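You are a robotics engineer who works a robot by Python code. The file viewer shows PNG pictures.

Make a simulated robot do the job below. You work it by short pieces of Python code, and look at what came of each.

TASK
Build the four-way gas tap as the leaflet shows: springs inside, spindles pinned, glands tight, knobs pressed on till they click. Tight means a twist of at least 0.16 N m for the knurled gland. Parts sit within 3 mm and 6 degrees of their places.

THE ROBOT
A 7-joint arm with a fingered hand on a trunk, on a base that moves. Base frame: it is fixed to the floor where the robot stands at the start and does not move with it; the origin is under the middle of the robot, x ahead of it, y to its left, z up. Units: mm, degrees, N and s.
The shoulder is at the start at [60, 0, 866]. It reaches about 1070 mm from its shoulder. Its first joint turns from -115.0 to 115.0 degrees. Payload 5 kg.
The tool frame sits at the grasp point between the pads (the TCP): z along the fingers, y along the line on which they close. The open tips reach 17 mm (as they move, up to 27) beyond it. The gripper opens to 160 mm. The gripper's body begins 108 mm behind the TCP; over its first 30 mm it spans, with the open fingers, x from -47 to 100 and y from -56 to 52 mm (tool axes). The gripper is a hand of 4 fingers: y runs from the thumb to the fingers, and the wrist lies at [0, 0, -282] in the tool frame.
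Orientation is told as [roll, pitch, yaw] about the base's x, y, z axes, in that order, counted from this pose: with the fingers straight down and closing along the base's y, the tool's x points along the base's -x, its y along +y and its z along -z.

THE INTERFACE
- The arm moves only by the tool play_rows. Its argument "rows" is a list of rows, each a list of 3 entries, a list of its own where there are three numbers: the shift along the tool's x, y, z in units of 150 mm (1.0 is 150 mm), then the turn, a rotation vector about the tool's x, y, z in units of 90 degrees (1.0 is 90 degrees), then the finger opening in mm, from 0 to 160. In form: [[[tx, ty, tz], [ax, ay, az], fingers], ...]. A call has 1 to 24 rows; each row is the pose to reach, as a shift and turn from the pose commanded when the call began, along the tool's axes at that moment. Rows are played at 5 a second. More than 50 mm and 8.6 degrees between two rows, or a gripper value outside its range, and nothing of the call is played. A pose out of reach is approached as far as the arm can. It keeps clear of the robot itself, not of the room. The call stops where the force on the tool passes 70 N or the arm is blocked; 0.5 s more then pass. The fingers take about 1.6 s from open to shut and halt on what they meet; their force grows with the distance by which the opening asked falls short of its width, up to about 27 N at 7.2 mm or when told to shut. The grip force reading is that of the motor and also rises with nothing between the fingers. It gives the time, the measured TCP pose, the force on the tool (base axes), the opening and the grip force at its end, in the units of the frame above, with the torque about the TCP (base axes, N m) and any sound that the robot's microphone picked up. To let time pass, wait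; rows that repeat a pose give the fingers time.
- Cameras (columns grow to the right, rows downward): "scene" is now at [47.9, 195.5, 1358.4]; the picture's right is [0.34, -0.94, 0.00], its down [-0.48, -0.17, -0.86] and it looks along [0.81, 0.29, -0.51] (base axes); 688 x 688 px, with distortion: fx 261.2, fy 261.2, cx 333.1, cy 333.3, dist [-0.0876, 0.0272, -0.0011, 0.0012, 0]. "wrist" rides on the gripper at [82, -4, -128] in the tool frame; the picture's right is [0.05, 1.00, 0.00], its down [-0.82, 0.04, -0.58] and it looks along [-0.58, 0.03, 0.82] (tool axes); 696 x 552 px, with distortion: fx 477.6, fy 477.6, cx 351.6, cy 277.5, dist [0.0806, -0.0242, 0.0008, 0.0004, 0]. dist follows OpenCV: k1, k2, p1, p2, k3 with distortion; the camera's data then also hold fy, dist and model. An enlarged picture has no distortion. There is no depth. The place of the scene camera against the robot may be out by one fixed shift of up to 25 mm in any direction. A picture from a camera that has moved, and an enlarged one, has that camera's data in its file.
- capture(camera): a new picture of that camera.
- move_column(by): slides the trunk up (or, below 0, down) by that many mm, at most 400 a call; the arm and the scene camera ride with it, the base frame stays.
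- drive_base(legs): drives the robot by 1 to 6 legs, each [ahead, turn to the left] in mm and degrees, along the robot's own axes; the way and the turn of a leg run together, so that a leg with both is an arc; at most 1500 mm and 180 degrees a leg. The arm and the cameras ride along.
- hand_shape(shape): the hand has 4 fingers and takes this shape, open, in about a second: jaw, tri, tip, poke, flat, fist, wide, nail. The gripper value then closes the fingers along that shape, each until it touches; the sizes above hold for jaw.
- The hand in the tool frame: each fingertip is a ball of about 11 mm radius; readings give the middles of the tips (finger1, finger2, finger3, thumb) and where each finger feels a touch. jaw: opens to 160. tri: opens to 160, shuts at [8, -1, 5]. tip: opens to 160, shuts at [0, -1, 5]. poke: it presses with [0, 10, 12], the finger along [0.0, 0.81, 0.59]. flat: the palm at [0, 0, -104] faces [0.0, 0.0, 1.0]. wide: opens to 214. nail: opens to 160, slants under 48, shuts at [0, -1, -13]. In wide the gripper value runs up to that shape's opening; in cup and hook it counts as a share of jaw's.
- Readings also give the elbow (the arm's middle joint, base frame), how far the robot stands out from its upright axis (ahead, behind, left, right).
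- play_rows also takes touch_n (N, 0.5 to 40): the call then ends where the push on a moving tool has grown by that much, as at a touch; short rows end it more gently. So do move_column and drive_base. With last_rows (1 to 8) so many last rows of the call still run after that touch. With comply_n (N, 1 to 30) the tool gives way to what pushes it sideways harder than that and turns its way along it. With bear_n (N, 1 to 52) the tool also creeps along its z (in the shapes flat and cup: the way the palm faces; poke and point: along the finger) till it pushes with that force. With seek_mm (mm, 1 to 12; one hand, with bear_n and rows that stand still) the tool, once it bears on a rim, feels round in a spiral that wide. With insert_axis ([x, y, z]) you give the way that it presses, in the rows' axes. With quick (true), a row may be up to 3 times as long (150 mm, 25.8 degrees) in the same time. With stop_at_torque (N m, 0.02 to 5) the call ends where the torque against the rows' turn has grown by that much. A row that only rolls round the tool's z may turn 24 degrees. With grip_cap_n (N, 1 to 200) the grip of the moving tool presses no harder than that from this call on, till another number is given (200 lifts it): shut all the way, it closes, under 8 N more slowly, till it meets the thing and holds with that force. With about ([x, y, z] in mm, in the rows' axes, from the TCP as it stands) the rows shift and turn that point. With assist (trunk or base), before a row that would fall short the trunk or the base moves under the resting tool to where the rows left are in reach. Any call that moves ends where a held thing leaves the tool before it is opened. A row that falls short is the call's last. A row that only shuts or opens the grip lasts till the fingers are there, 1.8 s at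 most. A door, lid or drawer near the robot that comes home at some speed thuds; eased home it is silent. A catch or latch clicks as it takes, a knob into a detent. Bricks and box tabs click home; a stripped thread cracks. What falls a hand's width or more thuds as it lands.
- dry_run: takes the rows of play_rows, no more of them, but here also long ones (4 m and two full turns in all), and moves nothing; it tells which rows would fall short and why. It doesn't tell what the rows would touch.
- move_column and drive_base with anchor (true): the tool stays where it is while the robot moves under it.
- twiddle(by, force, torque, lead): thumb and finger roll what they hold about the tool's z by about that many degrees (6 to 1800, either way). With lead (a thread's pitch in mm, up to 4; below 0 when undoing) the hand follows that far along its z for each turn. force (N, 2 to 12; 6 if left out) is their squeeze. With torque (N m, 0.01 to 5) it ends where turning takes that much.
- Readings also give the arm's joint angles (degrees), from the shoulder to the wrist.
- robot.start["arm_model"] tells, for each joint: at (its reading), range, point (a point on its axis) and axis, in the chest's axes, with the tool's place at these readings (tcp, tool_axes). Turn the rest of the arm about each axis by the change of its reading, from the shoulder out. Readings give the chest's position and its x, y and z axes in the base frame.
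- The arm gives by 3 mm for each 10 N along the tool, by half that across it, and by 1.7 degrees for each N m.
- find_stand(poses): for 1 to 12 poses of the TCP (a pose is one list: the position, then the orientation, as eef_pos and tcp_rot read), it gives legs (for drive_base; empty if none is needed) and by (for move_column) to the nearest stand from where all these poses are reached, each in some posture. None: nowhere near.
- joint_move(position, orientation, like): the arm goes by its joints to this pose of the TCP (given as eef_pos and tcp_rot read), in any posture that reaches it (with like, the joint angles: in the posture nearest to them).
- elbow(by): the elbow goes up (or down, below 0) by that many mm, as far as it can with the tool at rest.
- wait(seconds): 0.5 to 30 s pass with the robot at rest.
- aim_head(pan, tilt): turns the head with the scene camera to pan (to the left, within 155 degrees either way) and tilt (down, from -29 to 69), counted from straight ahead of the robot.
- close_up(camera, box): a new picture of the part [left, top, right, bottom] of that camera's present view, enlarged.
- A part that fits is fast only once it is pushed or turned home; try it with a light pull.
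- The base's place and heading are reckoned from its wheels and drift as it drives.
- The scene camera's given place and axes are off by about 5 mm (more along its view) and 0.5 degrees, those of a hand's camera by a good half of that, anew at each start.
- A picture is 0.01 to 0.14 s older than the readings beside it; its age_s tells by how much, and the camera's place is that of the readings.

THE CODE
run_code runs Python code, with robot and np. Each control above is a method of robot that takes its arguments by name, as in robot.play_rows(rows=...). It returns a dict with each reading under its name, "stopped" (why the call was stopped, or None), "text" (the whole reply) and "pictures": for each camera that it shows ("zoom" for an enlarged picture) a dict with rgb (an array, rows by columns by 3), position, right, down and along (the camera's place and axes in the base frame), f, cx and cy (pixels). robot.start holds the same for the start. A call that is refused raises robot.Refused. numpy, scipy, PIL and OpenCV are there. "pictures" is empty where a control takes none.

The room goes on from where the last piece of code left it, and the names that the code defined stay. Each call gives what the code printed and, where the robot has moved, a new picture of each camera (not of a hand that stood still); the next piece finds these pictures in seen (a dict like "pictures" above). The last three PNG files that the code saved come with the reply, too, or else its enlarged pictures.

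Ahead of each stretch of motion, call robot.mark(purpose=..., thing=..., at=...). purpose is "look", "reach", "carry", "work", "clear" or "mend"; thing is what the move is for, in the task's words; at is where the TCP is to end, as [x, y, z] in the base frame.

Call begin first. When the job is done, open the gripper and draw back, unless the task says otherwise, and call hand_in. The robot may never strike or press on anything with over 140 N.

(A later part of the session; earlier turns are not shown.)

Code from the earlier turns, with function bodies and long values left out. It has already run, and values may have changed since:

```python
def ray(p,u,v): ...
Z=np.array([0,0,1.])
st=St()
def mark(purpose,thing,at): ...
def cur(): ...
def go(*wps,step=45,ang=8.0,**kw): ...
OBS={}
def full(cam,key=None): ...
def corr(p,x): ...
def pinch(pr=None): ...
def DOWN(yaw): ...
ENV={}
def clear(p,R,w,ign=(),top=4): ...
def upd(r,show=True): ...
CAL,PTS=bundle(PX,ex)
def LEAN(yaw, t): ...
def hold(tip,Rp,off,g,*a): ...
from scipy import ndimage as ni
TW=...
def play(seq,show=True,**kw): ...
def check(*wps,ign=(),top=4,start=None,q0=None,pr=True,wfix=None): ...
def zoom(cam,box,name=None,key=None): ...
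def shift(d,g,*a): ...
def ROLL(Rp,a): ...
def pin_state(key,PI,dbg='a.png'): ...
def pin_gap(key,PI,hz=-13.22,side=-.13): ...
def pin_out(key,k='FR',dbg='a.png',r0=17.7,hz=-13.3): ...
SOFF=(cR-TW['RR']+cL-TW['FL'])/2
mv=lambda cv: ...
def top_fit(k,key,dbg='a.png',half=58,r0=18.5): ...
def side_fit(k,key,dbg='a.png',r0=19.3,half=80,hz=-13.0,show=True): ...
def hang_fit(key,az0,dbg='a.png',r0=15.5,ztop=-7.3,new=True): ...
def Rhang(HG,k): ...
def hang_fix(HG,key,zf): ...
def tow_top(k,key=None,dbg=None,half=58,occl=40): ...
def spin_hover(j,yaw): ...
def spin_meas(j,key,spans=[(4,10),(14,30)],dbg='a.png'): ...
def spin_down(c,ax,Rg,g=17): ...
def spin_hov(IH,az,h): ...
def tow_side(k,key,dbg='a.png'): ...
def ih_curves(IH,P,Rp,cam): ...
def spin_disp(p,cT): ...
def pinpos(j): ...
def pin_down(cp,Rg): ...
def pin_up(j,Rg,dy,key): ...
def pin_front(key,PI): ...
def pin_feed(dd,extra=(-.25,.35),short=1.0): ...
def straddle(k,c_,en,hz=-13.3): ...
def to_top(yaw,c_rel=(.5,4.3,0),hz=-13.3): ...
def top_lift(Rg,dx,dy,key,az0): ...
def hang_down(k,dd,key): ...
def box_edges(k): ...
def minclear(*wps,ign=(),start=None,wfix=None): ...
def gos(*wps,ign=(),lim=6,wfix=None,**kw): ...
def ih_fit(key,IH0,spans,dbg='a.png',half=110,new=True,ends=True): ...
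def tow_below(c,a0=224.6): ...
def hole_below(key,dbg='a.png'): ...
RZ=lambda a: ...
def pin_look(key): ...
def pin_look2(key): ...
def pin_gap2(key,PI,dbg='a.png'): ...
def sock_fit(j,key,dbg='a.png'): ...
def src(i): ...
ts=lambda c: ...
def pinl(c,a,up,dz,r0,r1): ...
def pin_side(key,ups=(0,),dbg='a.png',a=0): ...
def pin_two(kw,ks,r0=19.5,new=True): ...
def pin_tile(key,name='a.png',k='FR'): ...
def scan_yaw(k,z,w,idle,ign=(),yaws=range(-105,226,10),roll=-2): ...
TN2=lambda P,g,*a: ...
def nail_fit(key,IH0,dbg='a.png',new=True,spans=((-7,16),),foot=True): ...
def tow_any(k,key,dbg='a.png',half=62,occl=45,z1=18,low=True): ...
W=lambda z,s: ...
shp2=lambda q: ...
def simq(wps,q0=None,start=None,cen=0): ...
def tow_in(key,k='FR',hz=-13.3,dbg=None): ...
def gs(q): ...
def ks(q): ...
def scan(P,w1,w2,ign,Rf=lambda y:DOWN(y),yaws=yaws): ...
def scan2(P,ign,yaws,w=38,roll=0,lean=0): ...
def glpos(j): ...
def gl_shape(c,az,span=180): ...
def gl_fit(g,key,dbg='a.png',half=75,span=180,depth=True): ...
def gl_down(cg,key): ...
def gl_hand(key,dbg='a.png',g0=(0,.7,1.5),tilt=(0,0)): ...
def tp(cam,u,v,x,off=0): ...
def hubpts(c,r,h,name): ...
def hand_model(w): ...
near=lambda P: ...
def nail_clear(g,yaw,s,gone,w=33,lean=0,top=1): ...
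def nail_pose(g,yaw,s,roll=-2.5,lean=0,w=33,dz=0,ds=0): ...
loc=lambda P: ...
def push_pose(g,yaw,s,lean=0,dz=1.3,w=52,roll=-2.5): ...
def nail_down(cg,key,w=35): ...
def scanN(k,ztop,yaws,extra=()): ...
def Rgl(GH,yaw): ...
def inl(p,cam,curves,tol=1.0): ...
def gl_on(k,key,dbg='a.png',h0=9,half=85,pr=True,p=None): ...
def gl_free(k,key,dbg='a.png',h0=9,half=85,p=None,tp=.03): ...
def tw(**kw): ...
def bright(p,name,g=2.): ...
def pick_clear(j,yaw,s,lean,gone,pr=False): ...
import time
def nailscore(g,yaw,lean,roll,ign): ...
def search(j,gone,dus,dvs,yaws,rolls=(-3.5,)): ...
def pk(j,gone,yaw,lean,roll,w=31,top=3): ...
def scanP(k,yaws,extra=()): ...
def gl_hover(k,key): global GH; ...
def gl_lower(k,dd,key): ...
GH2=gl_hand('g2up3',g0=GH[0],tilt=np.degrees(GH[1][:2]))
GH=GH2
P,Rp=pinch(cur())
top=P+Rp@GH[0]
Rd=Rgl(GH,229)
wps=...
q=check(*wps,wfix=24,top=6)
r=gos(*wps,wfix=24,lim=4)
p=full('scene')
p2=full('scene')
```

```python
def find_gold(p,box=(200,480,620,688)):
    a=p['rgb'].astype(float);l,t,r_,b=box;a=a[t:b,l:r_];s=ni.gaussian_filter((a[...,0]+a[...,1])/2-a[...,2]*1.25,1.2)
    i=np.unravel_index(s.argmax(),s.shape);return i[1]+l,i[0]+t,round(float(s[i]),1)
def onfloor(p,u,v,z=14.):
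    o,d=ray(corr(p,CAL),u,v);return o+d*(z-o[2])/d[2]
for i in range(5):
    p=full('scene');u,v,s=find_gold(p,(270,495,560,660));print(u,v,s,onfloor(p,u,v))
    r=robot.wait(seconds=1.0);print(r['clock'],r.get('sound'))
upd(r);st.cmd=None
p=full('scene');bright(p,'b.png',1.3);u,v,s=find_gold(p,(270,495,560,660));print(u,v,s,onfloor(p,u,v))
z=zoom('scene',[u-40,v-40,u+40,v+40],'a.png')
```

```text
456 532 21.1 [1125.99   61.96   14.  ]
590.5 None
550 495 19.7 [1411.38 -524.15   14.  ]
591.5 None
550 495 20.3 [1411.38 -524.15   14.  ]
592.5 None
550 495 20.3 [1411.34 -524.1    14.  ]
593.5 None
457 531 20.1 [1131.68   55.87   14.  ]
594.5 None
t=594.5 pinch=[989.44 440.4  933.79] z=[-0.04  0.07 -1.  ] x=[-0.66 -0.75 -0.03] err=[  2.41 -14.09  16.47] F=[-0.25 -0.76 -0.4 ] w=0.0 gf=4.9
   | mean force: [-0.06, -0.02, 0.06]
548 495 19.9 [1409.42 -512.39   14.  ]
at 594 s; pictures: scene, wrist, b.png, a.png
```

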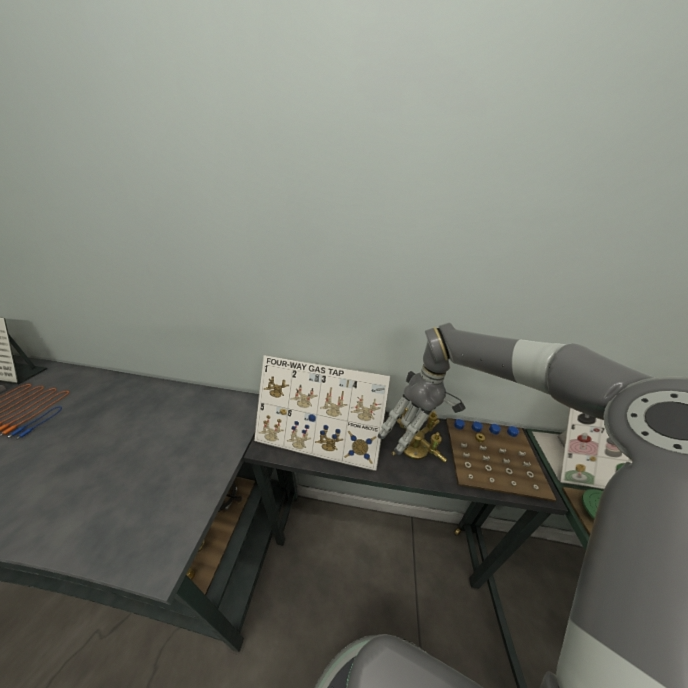

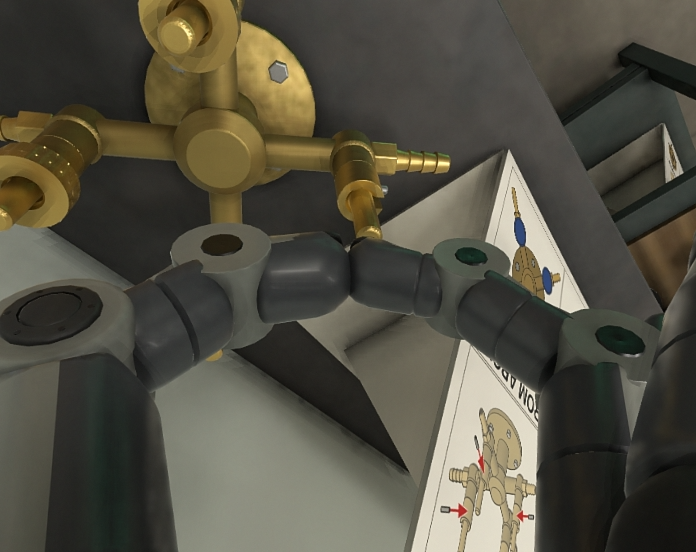

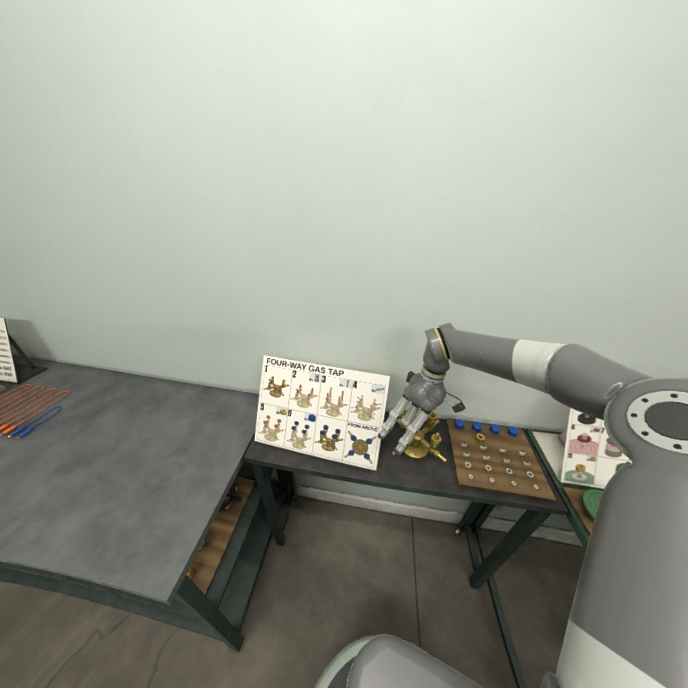

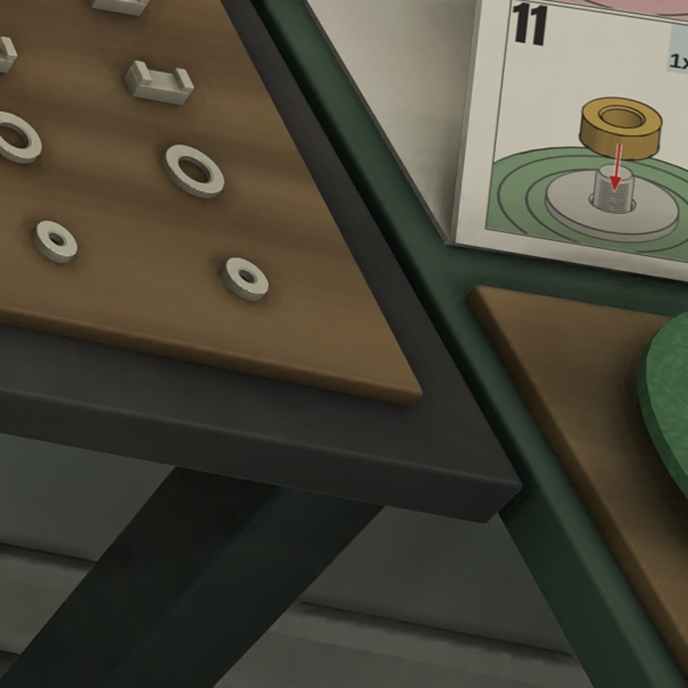

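```python
z=zoom('scene',[427,501,487,561],None,'fl_z1');bright(z,'a.png',2.2)
z=zoom('scene',[370,460,570,660],None,'fl_z2');bright(z,'b.png',2.2)
z=zoom('scene',[445,519,469,543],None,'fl_z3');bright(z,'c.png',2.2)
print(p['position'],[(k,[np.round(a,0) if not callable(a) else a.__name__ for a in ENV[k]]) for k in('leg','table','green','floor','wall')])
```

```text
[ 438.81  586.84 1563.  ] [('leg', ['d_box', array([910.,  15., 400.]), array([[1., 0., 0.],
       [0., 1., 0.],
       [0., 0., 1.]]), array([ 22.,  22., 370.])]), ('table', ['d_box', array([1033.,  480.,  767.]), array([[1., 0., 0.],
       [0., 1., 0.],
       [0., 0., 1.]]), array([145., 490.,  15.])]), ('green', ['d_box', array([ 850., -410.,  758.]), array([[1., 0., 0.],
       [0., 1., 0.],
       [0., 0., 1.]]), array([330., 400.,  26.])]), ('floor', ['d_box', array([  0.,   0., -50.]), array([[1., 0., 0.],
       [0., 1., 0.],
       [0., 0., 1.]]), array([3000., 3000.,   50.])]), ('wall', ['d_box', array([1278.,  400., 1000.]), array([[1., 0., 0.],
       [0., 1., 0.],
       [0., 0., 1.]]), array([ 100., 2000., 1500.])])]
at 594 s; pictures: a.png, b.png, c.png
```

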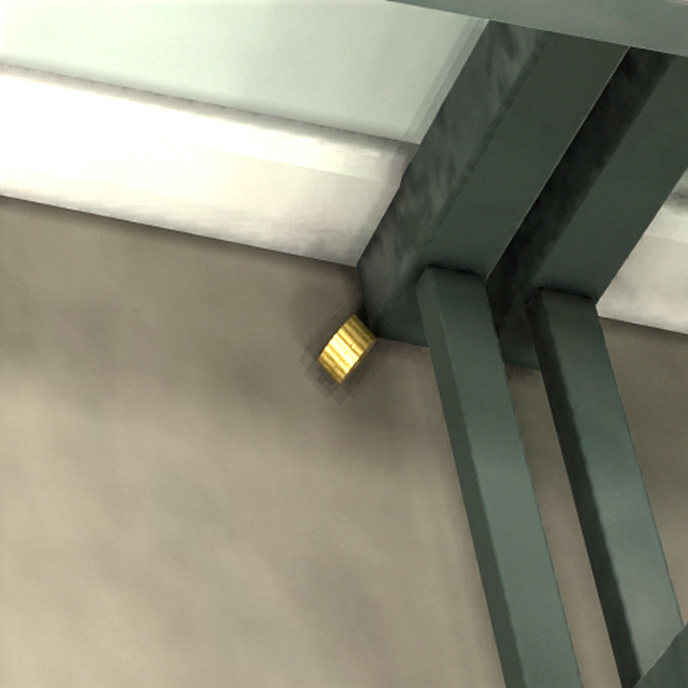

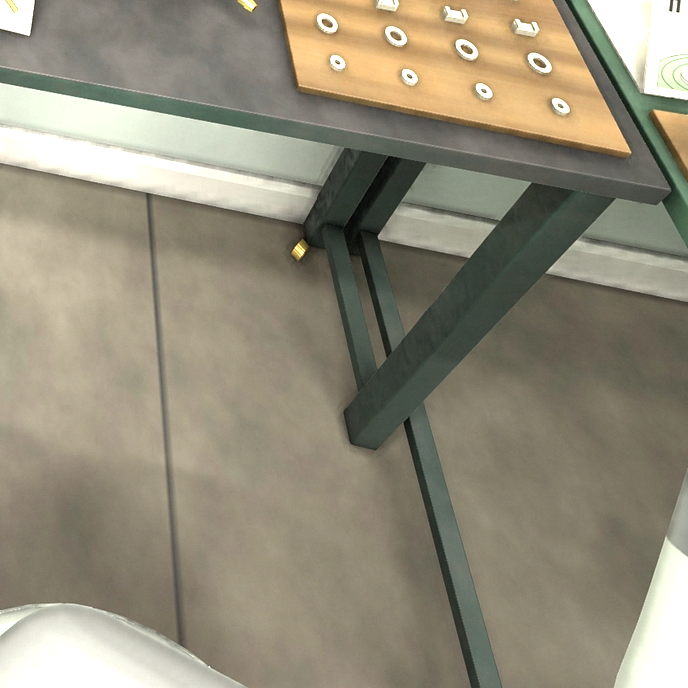

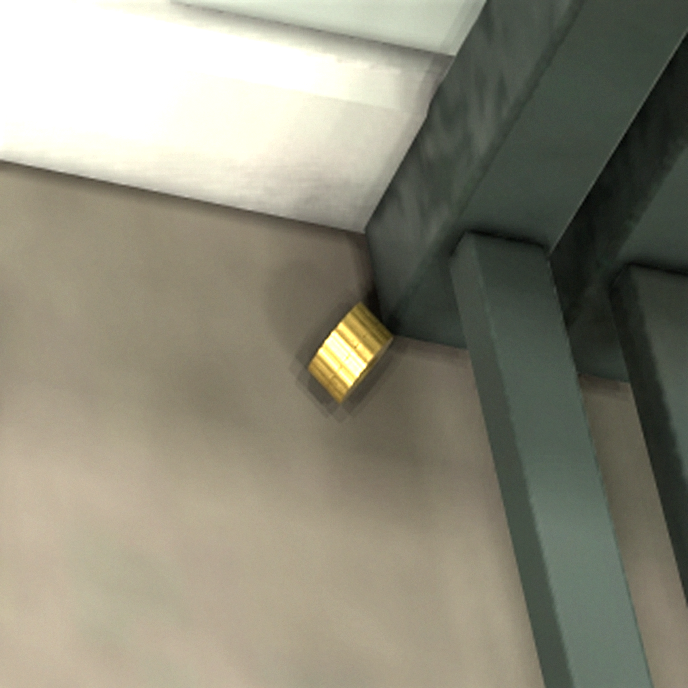

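```python
print('SOFF',SOFF)
def hit(key,u,v,ax,val,off=None):
    o,d=ray(corr(OBS[key],CAL),u,v);o=o-(SOFF if off is None else off);return (o+d*(val-o[ax])/d[ax]).round(1)
k='fl_z1'
for nm,(u,v) in dict(corner=(378,337),rearcorner=(357,265),skirt0=(0,195),front2=(430,346),g1=(505,365),g2=(540,370)).items(): print(nm,hit(k,u,v,2,0))
print('gland',hit('fl_z3',351,352,2,14.5),[hit('fl_z3',u,v,2,14.5) for u,v in((361,303),(394,337),(342,402),(308,368))])
uf=hit(k,378,337,2,0)[0]
for nm,(u,v) in dict(railTL=(428,266),railTR=(485,276),railBL=(416,285),rail2TL=(540,288),rail2TR=(594,298),rail2BL=(528,305)).items(): print(nm,hit(k,u,v,0,uf))
print('skirt top',hit(k,0,65,0,1178),hit(k,420,145,0,1178),hit(k,0,105,0,1165))
k='fl_z2'
for nm,(u,v) in dict(fl1=(351,446),fl2=(376,450),fl0=(343,412),seam1=(149,193),seam2=(180,640)).items(): print(nm,hit(k,u,v,2,0))
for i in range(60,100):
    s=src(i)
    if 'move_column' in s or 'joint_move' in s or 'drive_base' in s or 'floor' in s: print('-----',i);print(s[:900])
```

```text
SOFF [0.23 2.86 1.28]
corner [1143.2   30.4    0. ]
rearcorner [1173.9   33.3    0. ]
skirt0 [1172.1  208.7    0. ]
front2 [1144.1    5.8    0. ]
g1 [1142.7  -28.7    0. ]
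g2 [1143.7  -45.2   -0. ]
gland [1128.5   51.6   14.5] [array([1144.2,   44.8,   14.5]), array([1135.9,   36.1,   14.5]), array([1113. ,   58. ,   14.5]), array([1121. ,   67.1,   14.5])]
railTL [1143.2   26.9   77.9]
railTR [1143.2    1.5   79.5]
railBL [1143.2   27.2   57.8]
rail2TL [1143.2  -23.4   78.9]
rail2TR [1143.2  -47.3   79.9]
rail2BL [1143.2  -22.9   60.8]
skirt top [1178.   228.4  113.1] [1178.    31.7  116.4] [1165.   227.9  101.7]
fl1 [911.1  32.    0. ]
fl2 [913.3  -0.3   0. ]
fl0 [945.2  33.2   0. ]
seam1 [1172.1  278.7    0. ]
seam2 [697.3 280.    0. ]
at 594 s; pictures: none, as the robot has not moved
```

```python
st.shape='nail'
print([np.round(a,1) if not callable(a) else '' for a in ENV['leaflet']],[np.round(a,1) if not callable(a) else '' for a in ENV['gusset']])
for yaw in(151,153,155,157):
  for roll,lean in((-1,0),(-1,-2),(1,0)):
    o=[]
    for zt,w,idle in((9,31,125),(30,31,125),(46,31,125),(9,24,95),(49,24,95),(60,24,95)):
        st.idle=idle;p,R,_=hold(TW['RL']+Z*zt,ROLL(LEAN(yaw,lean),roll),np.array([0,-.5,-17.3]),w)
        C_,r_,nm=hand_model(w);m=clear(p,R,w,('SRL','towRL','pinRL'),2)
        o.append(m[0])
    print(yaw,roll,lean,o)
st.idle=125
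for yaw in(183,186,189): print(1,yaw,pk(1,[1,2,3],yaw,3,-1))
```

```text
['', array([1012.4,  739.7,  911.5]), array([[ 0.5,  0.1, -0.9],
       [-0. ,  1. ,  0.1],
       [ 0.9, -0. ,  0.5]]), array([152.1, 212. ,   1.5])] ['', array([1040.,  609.,  900.]), array([[ 1. ,  0.1,  0. ],
       [-0.1,  1. , -0. ],
       [-0. ,  0. ,  1. ]]), array([ 62.,   2., 120.])]
151 -1 0 [(3.8, 'wall', 'f3'), (3.8, 'wall', 'f3'), (3.8, 'wall', 'f3'), (3.8, 'wall', 'f3'), (3.8, 'wall', 'f3'), (2.2, 'leaflet', 'f1')]
151 -1 -2 [(3.6, 'wall', 'f3'), (3.6, 'wall', 'f3'), (3.6, 'wall', 'f3'), (3.6, 'wall', 'f3'), (3.6, 'wall', 'f3'), (3.6, 'wall', 'f3')]
151 1 0 [(3.7, 'wall', 'f3'), (3.7, 'wall', 'f3'), (3.7, 'wall', 'f3'), (3.7, 'wall', 'f3'), (3.7, 'wall', 'f3'), (1.8, 'leaflet', 'f1')]
153 -1 0 [(7.1, 'wall', 'f3'), (7.1, 'wall', 'f3'), (6.1, 'leaflet', 'f1'), (7.1, 'wall', 'f3'), (5.0, 'leaflet', 'f1'), (1.0, 'leaflet', 'f1')]
153 -1 -2 [(6.9, 'wall', 'f3'), (6.9, 'wall', 'f3'), (6.9, 'wall', 'f3'), (6.9, 'wall', 'f3'), (6.9, 'wall', 'f3'), (3.0, 'leaflet', 'f1')]
153 1 0 [(7.0, 'wall', 'f3'), (7.0, 'wall', 'f3'), (5.6, 'leaflet', 'f1'), (7.0, 'wall', 'f3'), (4.5, 'leaflet', 'f1'), (0.6, 'leaflet', 'f1')]
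155 -1 0 [(10.5, 'gusset', 'f1'), (10.5, 'gusset', 'f1'), (5.0, 'leaflet', 'f1'), (10.5, 'gusset', 'f1'), (4.0, 'leaflet', 'f1'), (-0.2, 'leaflet', 'f1')]
155 -1 -2 [(10.3, 'wall', 'f3'), (10.3, 'wall', 'f3'), (7.0, 'leaflet', 'f1'), (10.3, 'wall', 'f3'), (5.9, 'leaflet', 'f1'), (1.7, 'leaflet', 'f1')]
155 1 0 [(7.9, 'leaflet', 'palm'), (7.9, 'leaflet', 'palm'), (4.6, 'leaflet', 'f1'), (7.9, 'leaflet', 'palm'), (3.6, 'leaflet', 'f1'), (-0.4, 'leaflet', 'f1')]
157 -1 0 [(10.0, 'gusset', 'f1'), (10.0, 'gusset', 'f1'), (4.1, 'leaflet', 'f1'), (10.0, 'gusset', 'f1'), (2.9, 'leaflet', 'f1'), (-1.2, 'leaflet', 'f1')]
157 -1 -2 [(10.1, 'gusset', 'f1'), (10.1, 'gusset', 'f1'), (6.0, 'leaflet', 'f1'), (10.1, 'gusset', 'f1'), (4.8, 'leaflet', 'f1'), (0.7, 'leaflet', 'f1')]
157 1 0 [(8.4, 'leaflet', 'palm'), (8.4, 'leaflet', 'palm'), (3.6, 'leaflet', 'f1'), (8.4, 'leaflet', 'palm'), (2.4, 'leaflet', 'f1'), (-1.6, 'leaflet', 'f1')]
1 183 ([(8.9, 'wall', 'box'), (14.1, 'knob2', 'thumbhub'), (20.5, 'crB0', 'fingerhub')], (7.6, 'knob0', 'f3in'))
1 186 ([(9.1, 'wall', 'box'), (10.8, 'knob2', 'thumbhub'), (17.3, 'crB0', 'fingerhub')], (6.6, 'nozRR', 'f3'))
1 189 ([(7.5, 'knob2', 'thumbhub'), (9.5, 'wall', 'box'), (14.3, 'crB0', 'fingerhub')], (6.4, 'nozRR', 'f3'))
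at 594 s; pictures: none, as the robot has not moved
```

```python
st.idle=125;st.cmd=None
g=glpos(1)+[-.8,1,0];yaw=184;roll=-1.0
n=nail_pose(g,yaw,0,roll=roll,lean=2.5,w=31)
p0,R0=cur()
wps=[(p0+[10,-40,12],ROLL(DOWN(224),-3),31,30),(np.array([1055,265,945.]),ROLL(DOWN(200),-2),31),(np.array([1086,184,880.]),n[1],31),(n[0]+[-1,0,50],n[1],31,30),(n[0]+Z*20,n[1],31,14)]
q=check(*wps,top=6)
mark('reach','gland',g)
r=gos(*wps,lim=5,grip_cap_n=25);print(r['joint angles'],r['fingertips'])
cg=gl_fit(g,'g1h',span=60,half=80)
```

```text
clear [(6.6, 'nozRR', 'f3', 47), (7.6, 'SRR', 'f3', 31), (8.6, 'wall', 'box', 48), (12.3, 'gl1', 'thumb', 48), (16.2, 'knob2', 'thumbhub', 48), (18.2, 'GRR', 'f3', 33)] of 48 | arm (45.4, 'wall') q [  30.   62.   41.   67.  -59.   74. -113.] margin 37 ikerr 0.0
t=597.8 pinch=[1091.17  184.8   804.31] z=[ 0.04  0.   -1.  ] x=[-1.   -0.07 -0.04] err=[-1.62  0.04 -0.18] F=[ 0.02  0.73 -0.3 ] w=30.5 gf=0.1
[30.2, 61.3, 40.8, 67.2, -58.6, 73.3, -112.5] [[30.3, 125.4, -15.2], [0.3, 25.5, -11.9], [-30.1, 123.7, -13.2], [-0.3, -27.7, -14.3]]
gland top [1093.04  184.57  802.2 ] d [0.5  0.28 0.2 ] 0.23 in pinch frame [-1.76 -0.35  2.2 ]
at 598 s; pictures: scene, wrist, a.png
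```

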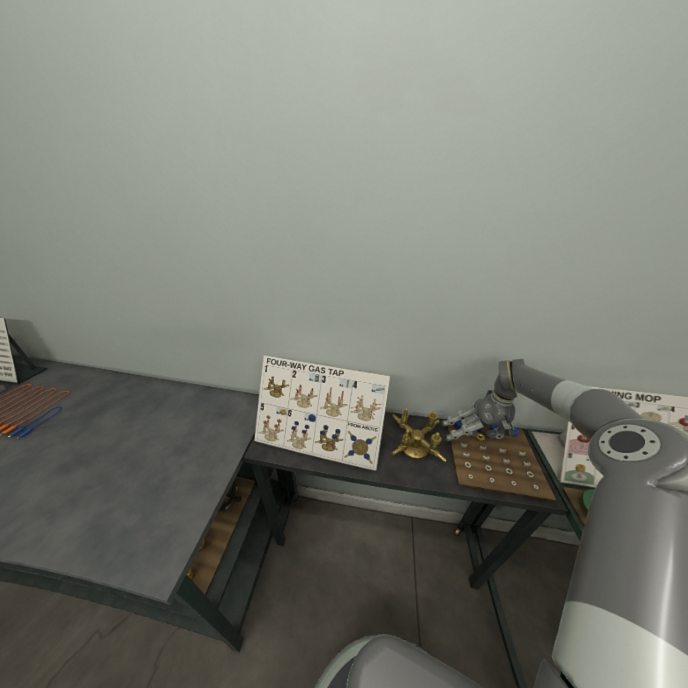

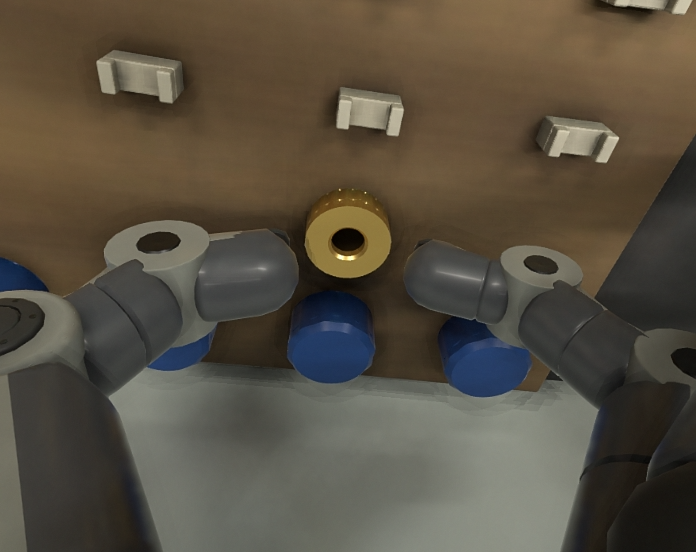

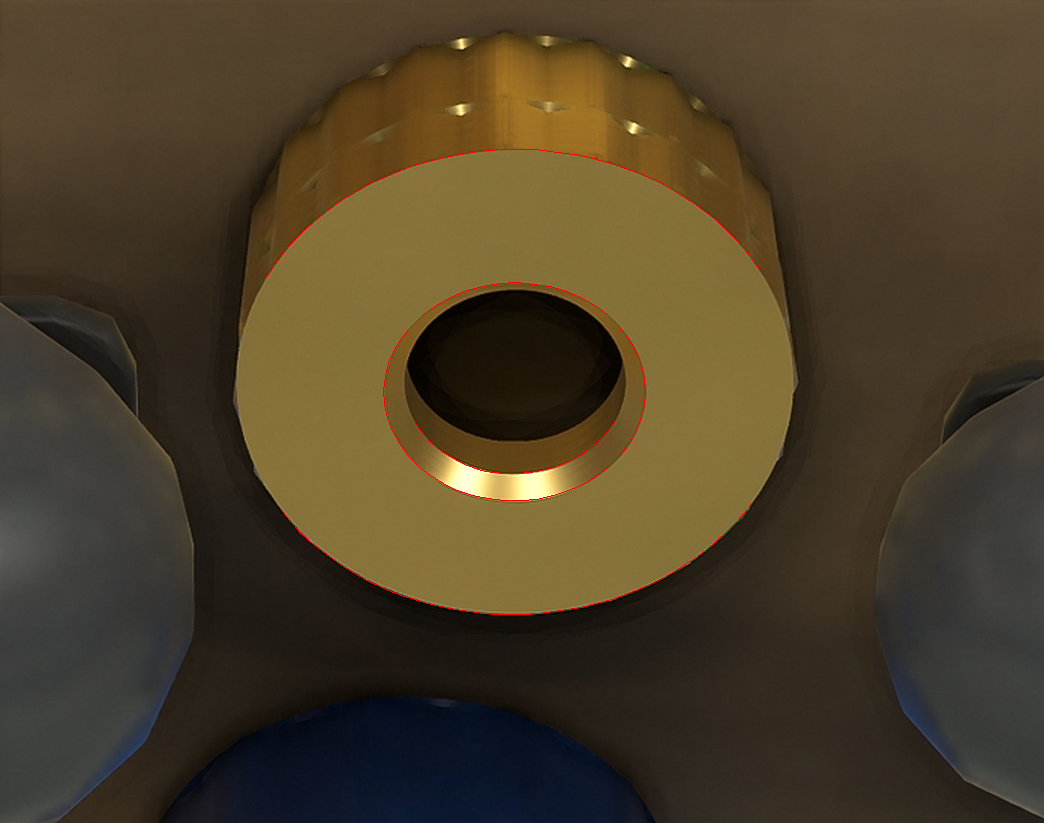

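```python
cg=nail_down(cg,'g1d',w=31);print(st.r['fingertips'],st.r.get('touch'))
```

```text
t=600.0 pinch=[1094.95  185.07  784.26] z=[ 0.05  0.   -1.  ] x=[-1.   -0.07 -0.05] err=[-0.55  0.11  1.46] F=[-0.41 -0.6   1.2 ] w=30.8 gf=0.1
   | touch: [-, -, -, [1.9, -27.9, -1.3]]
   | stopped in row 6: the force on the tool changed by as much as was asked; the commanded pose now lies on the row's line, as far along as the tool got
gland top [1093.47  184.99  802.59] d [0.43 0.42 0.4 ] 0.24 in pinch frame [  0.66  -0.02 -18.38]
[[30.3, 125.4, -15.2], [0.3, 25.5, -11.9], [-30.1, 123.7, -13.2], [-0.3, -27.7, -14.3]] [None, None, None, [1.9, -27.9, -1.3]]
at 600 s; pictures: scene, wrist, b.png
```

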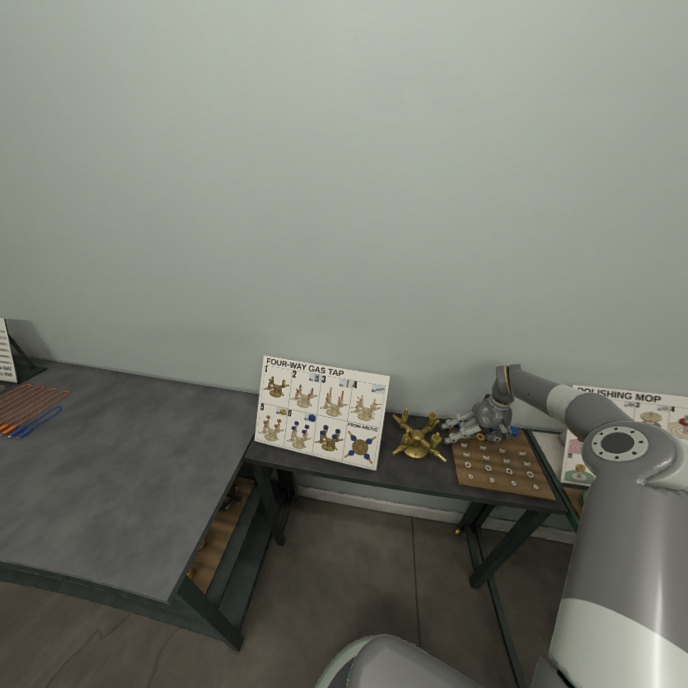

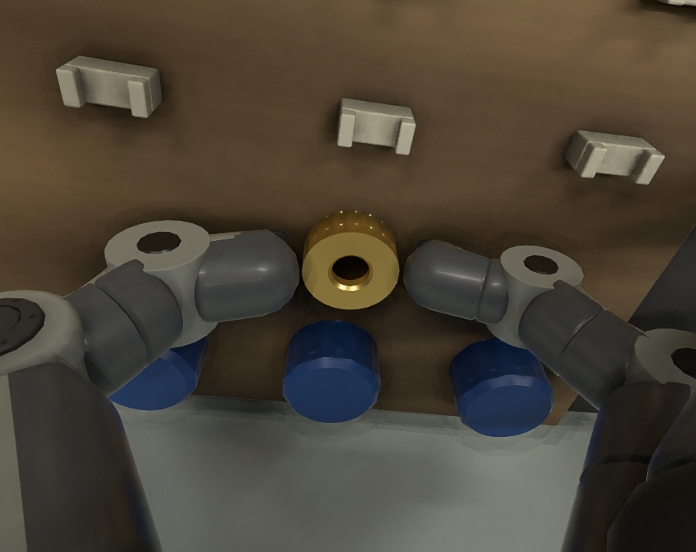

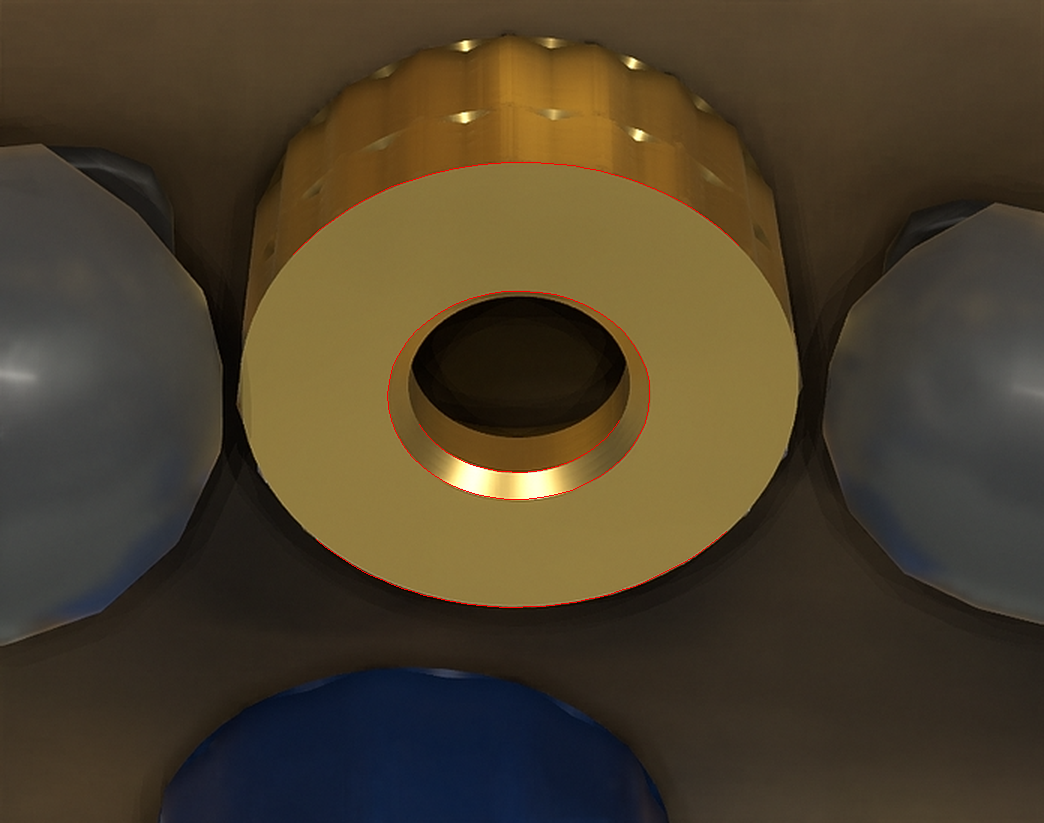

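```python
p0,R0=cur()
r=play([(p0,R0,0)],grip_cap_n=6,bear_n=3);print(st.r['fingertips'])
mark('carry','gland',TW['FL']+Z*10)
r=go(shift(Z*24+[-1,0,0],0,8));print(st.r['fingertips'])
GH=gl_hand('g1up',g0=(0,0,-18),tilt=(2.5,0))
```

```text
t=601.7 pinch=[1094.89  189.38  783.97] z=[ 0.04  0.01 -1.  ] x=[-1.   -0.07 -0.04] err=[-0.6   4.4   0.15] F=[-0.33  4.84  3.  ] w=25.1 gf=5.9
   | touch: [[31.1, 100.3, 0.4], [0.8, 13.1, -12.0], [-29.3, 94.4, 3.3], [0.3, -17.0, -11.1]]
[[29.5, 108.6, -2.6], [-0.1, 22.4, -12.4], [-30.1, 103.8, 1.4], [-0.1, -26.3, -13.3]]
t=603.0 pinch=[1093.76  185.67  805.61] z=[ 0.05  0.   -1.  ] x=[-1.   -0.07 -0.05] err=[-0.72  0.73 -2.83] F=[-0.53 -0.35 -0.6 ] w=25.0 gf=6.4
   | touch: [-, [0.1, 13.8, -11.8], -, [0.2, -14.9, -13.1]]
[[30.4, 98.6, 2.1], [-0.1, 22.4, -12.4], [-30.0, 95.3, 5.0], [-0.1, -26.3, -13.3]]
gland top in pinch frame [  0.63  -0.25 -18.69] tilt [1.88 1.26] 0.03
at 603 s; pictures: scene, wrist, a.png
```

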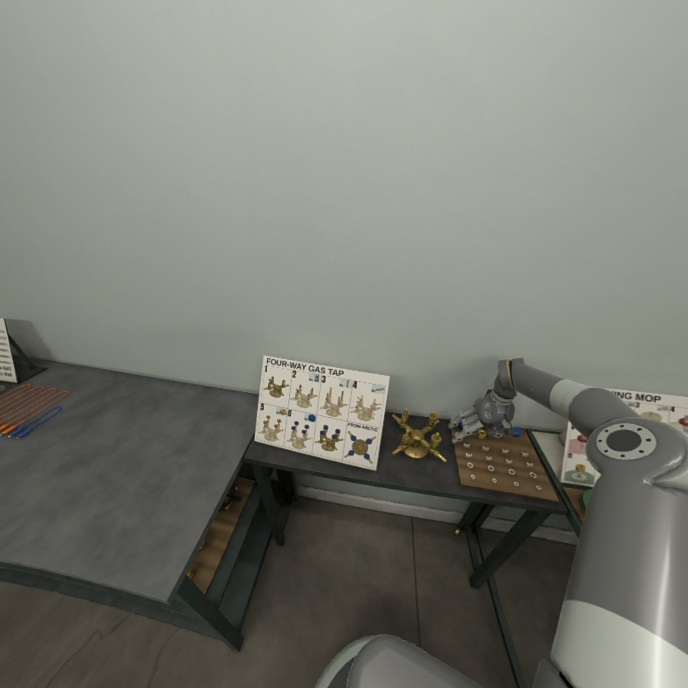

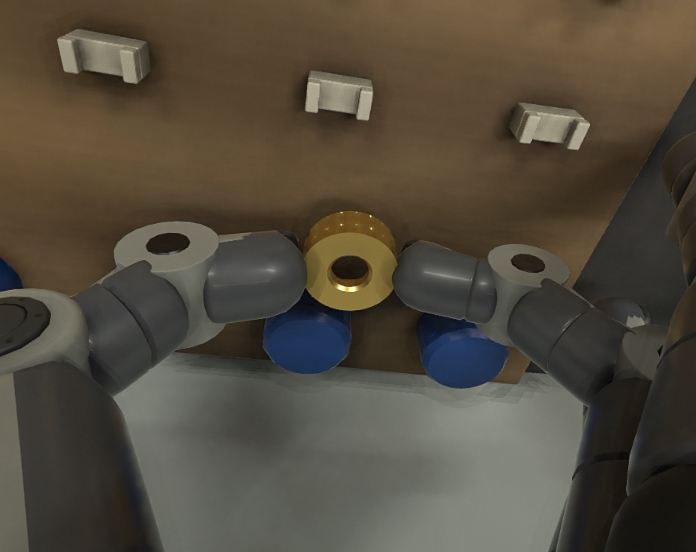

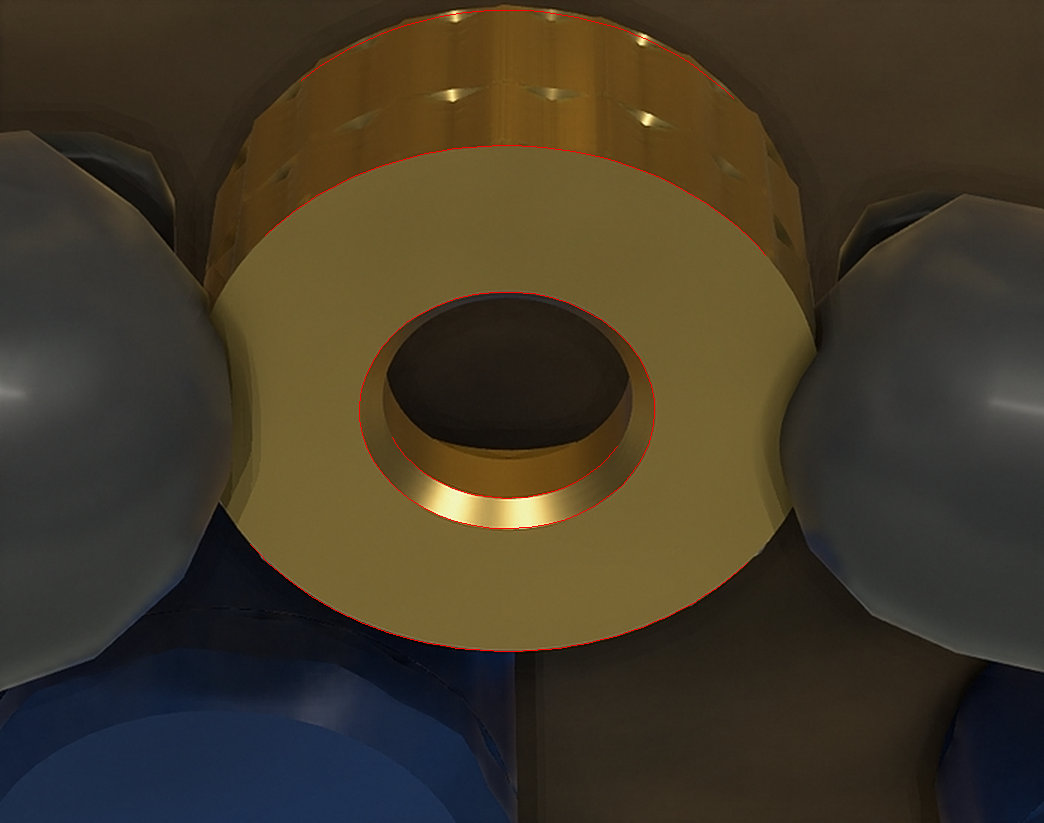

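```python
z=zoom('scene',[440,405,570,535],'c.png','board2')
print('corners now',[hit('board2',u,v,2,790) for u,v in((106,432),(627,505))])
ENV.pop('gl1',None);st.idle=95
P,Rp=pinch(cur());top=P+Rp@GH[0]
Rd=Rgl(GH,229)
wps=[hold(top+[-6,-8,20],Rp,GH[0],0,20),hold([1070,178,900],Rgl(GH,192),GH[0],0,32),hold([1040,250,954],Rgl(GH,212),GH[0],0,34),hold([1000,400,956],Rgl(GH,228),GH[0],0,34),hold(TW['FL']+[1,-10,66],Rd,GH[0],0,24),hold(TW['FL']+Z*57,Rd,GH[0],0,14),hold(TW['FL']+Z*49,Rd,GH[0],0,9)]
q=check(*wps,wfix=24,top=6);check(hold(TW['FL']+Z*9,Rd,GH[0],0),start=wps[-1][:2],q0=q,wfix=24,top=5,ign=('SFL','towFL','pinFL'))
r=gos(*wps,wfix=24,lim=4);print(r['joint angles'],r.get('sound'))
dd=gl_hover('FL','g1FL')
```

```text
corners now [array([897.2, 291.5, 790. ]), array([910.3,  13.1, 790. ])]
clear [(8.8, 'nozRR', 'f3', 0), (8.9, 'wall', 'box', 0), (10.9, 'crB0', 'f1in', 0), (12.2, 'SFR', 'f3in', 25), (12.3, 'board', 'f1in', 0), (14.4, 'SFL', 'finger', 50)] of 50 | arm (45.7, 'wall') q [  25.   40.   57.   95.  -57.   74. -128.] margin 36 ikerr 0.0
clear [(16.6, 'leaflet', 'box', 4), (33.9, 'hub', 'thumb', 4), (34.8, 'armFL', 'thumb', 4), (34.9, 'towbFL', 'finger', 4), (35.3, 'nutFL', 'finger', 4)] of 4 | arm (118.3, 'leaflet') q [  24.   43.   54.   98.  -59.   69. -123.] margin 47 ikerr 0.0
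t=606.8 pinch=[988.41 458.06 911.5 ] z=[ 0.04  0.01 -1.  ] x=[-0.66 -0.75 -0.03] err=[-0.83  2.88 -3.44] F=[ 0.34  0.73 -0.6 ] w=25.0 gf=5.9
   | touch: [-, [-0.2, 13.8, -12.4], -, [0.5, -15.1, -12.8]]
[24.3, 40.9, 55.4, 96.4, -56.9, 71.9, -125.6] None
gland top in pinch frame [  0.6   -0.28 -18.72] tilt [1.98 1.45] 0.22
tower - gland top [  0.88  -0.4  -45.46] 0.2667339904743948 axis [-0.  0. -1.] tower seen [0.08 2.5  0.14]
at 607 s; pictures: scene, wrist, c.png, b.png, a.png
```

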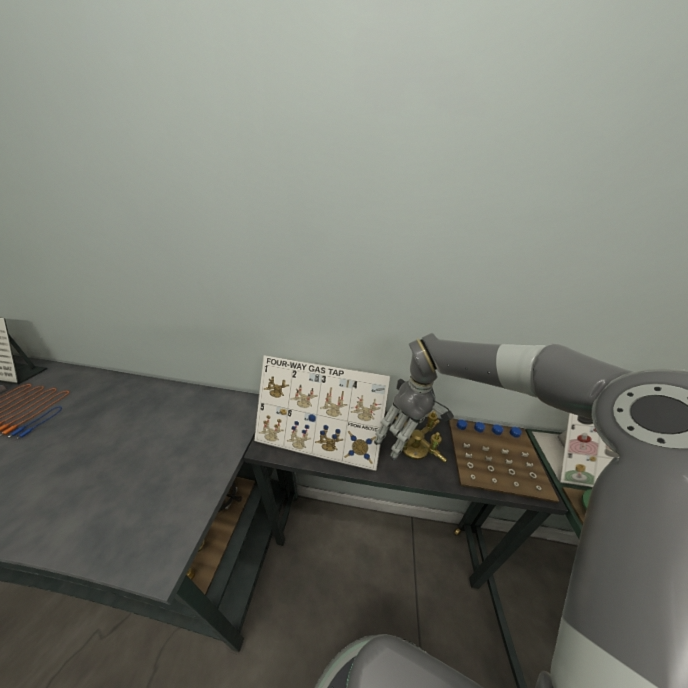

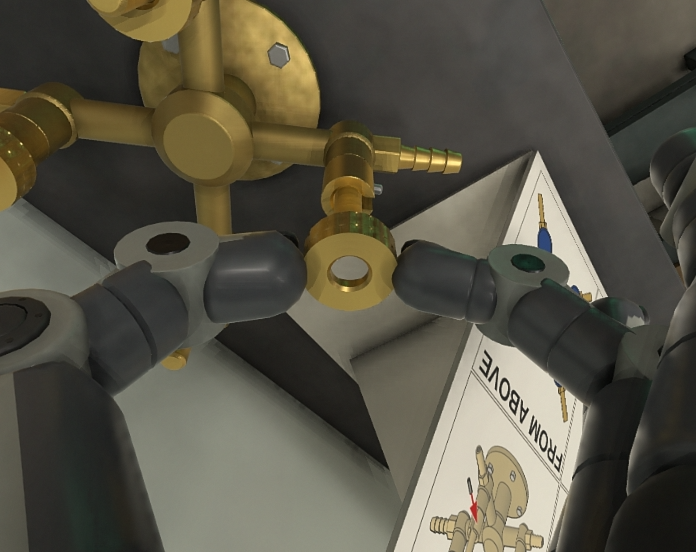

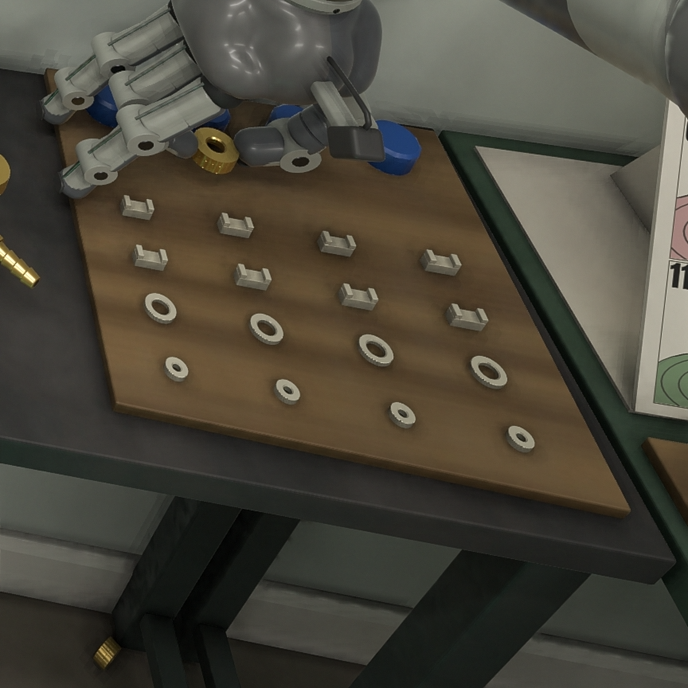

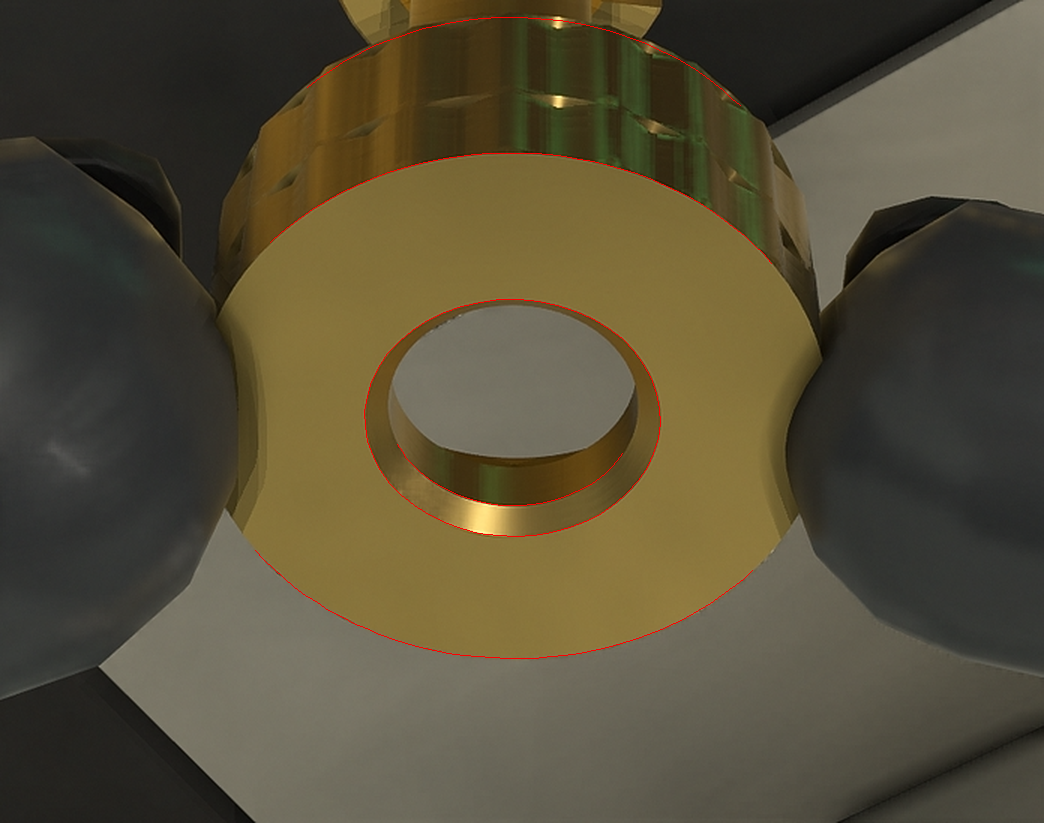

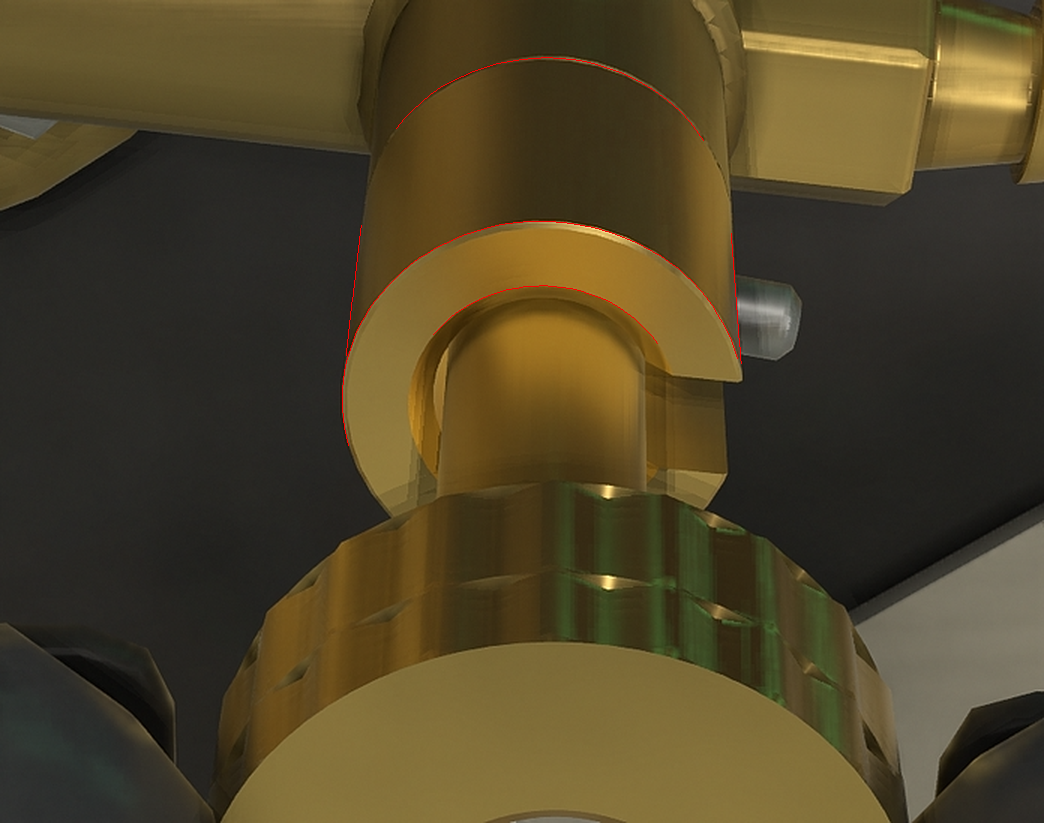

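```python
def gl_set(k,dd,key):
    d=np.r_[dd[:2],0];h=-dd[2]
    r=go(shift(d-Z*3,0,3),shift(d-Z*(h-13),0,4.5),shift(d-Z*(h-6),0,1.5),touch_n=2.5)
    print(r['stopped'],r['force'],r.get('sound'))
    c,q=gl_free(k,key,h0=10,dbg='b.png')
    if q[2]<13.5 and np.hypot(*q[:2])<2.5:
        mark('clear','gland',TW[k]+Z*60)
        r=play([(cur()[0],cur()[1],32)],grip_cap_n=25);st.idle=125
        c,q=gl_free(k,key+'r',h0=9.5)
    return c,q
c,q=gl_set('FL',dd,'g1seat')
```

```text
t=610.0 pinch=[989.19 455.69 875.53] z=[ 0.04  0.01 -1.  ] x=[-0.66 -0.75 -0.03] err=[-0.94  0.9   0.05] F=[-0.13  0.57  1.8 ] w=25.5 gf=6.1
   | touch: [-, [-0.1, 13.5, -12.0], -, [-0.4, -14.8, -14.0]]
   | stopped in row 14: the force on the tool changed by as much as was asked; the commanded pose now lies on the row's line, as far along as the tool got
stopped in row 14: the force on the tool changed by as much as was asked; the commanded pose now lies on the row's line, as far along as the tool got [-0.3, 0.5, 1.8] None
spindle top-TW [ 0.    0.47 29.79] 0.73 | gland rel spindle [-0.36 -0.15 10.71  0.49  0.37] 0.25 0.84 | gland top in pinch frame [  0.9   -0.18 -20.11]
t=611.4 pinch=[987.64 456.59 874.34] z=[ 0.04  0.01 -1.  ] x=[-0.66 -0.75 -0.03] err=[-2.47  1.81 -1.14] F=[0.06 0.19 0.  ] w=31.3 gf=0.1
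   | mean force: [0.04, -0.08, 0.56]
spindle top-TW [-1.29  1.13 29.56] 0.51 | gland rel spindle [0.18 0.49 9.76 0.65 0.45] 0.26 0.84 | gland top in pinch frame [  0.14  -0.51 -20.08]
at 611 s; pictures: scene, wrist, b.png, a.png
```

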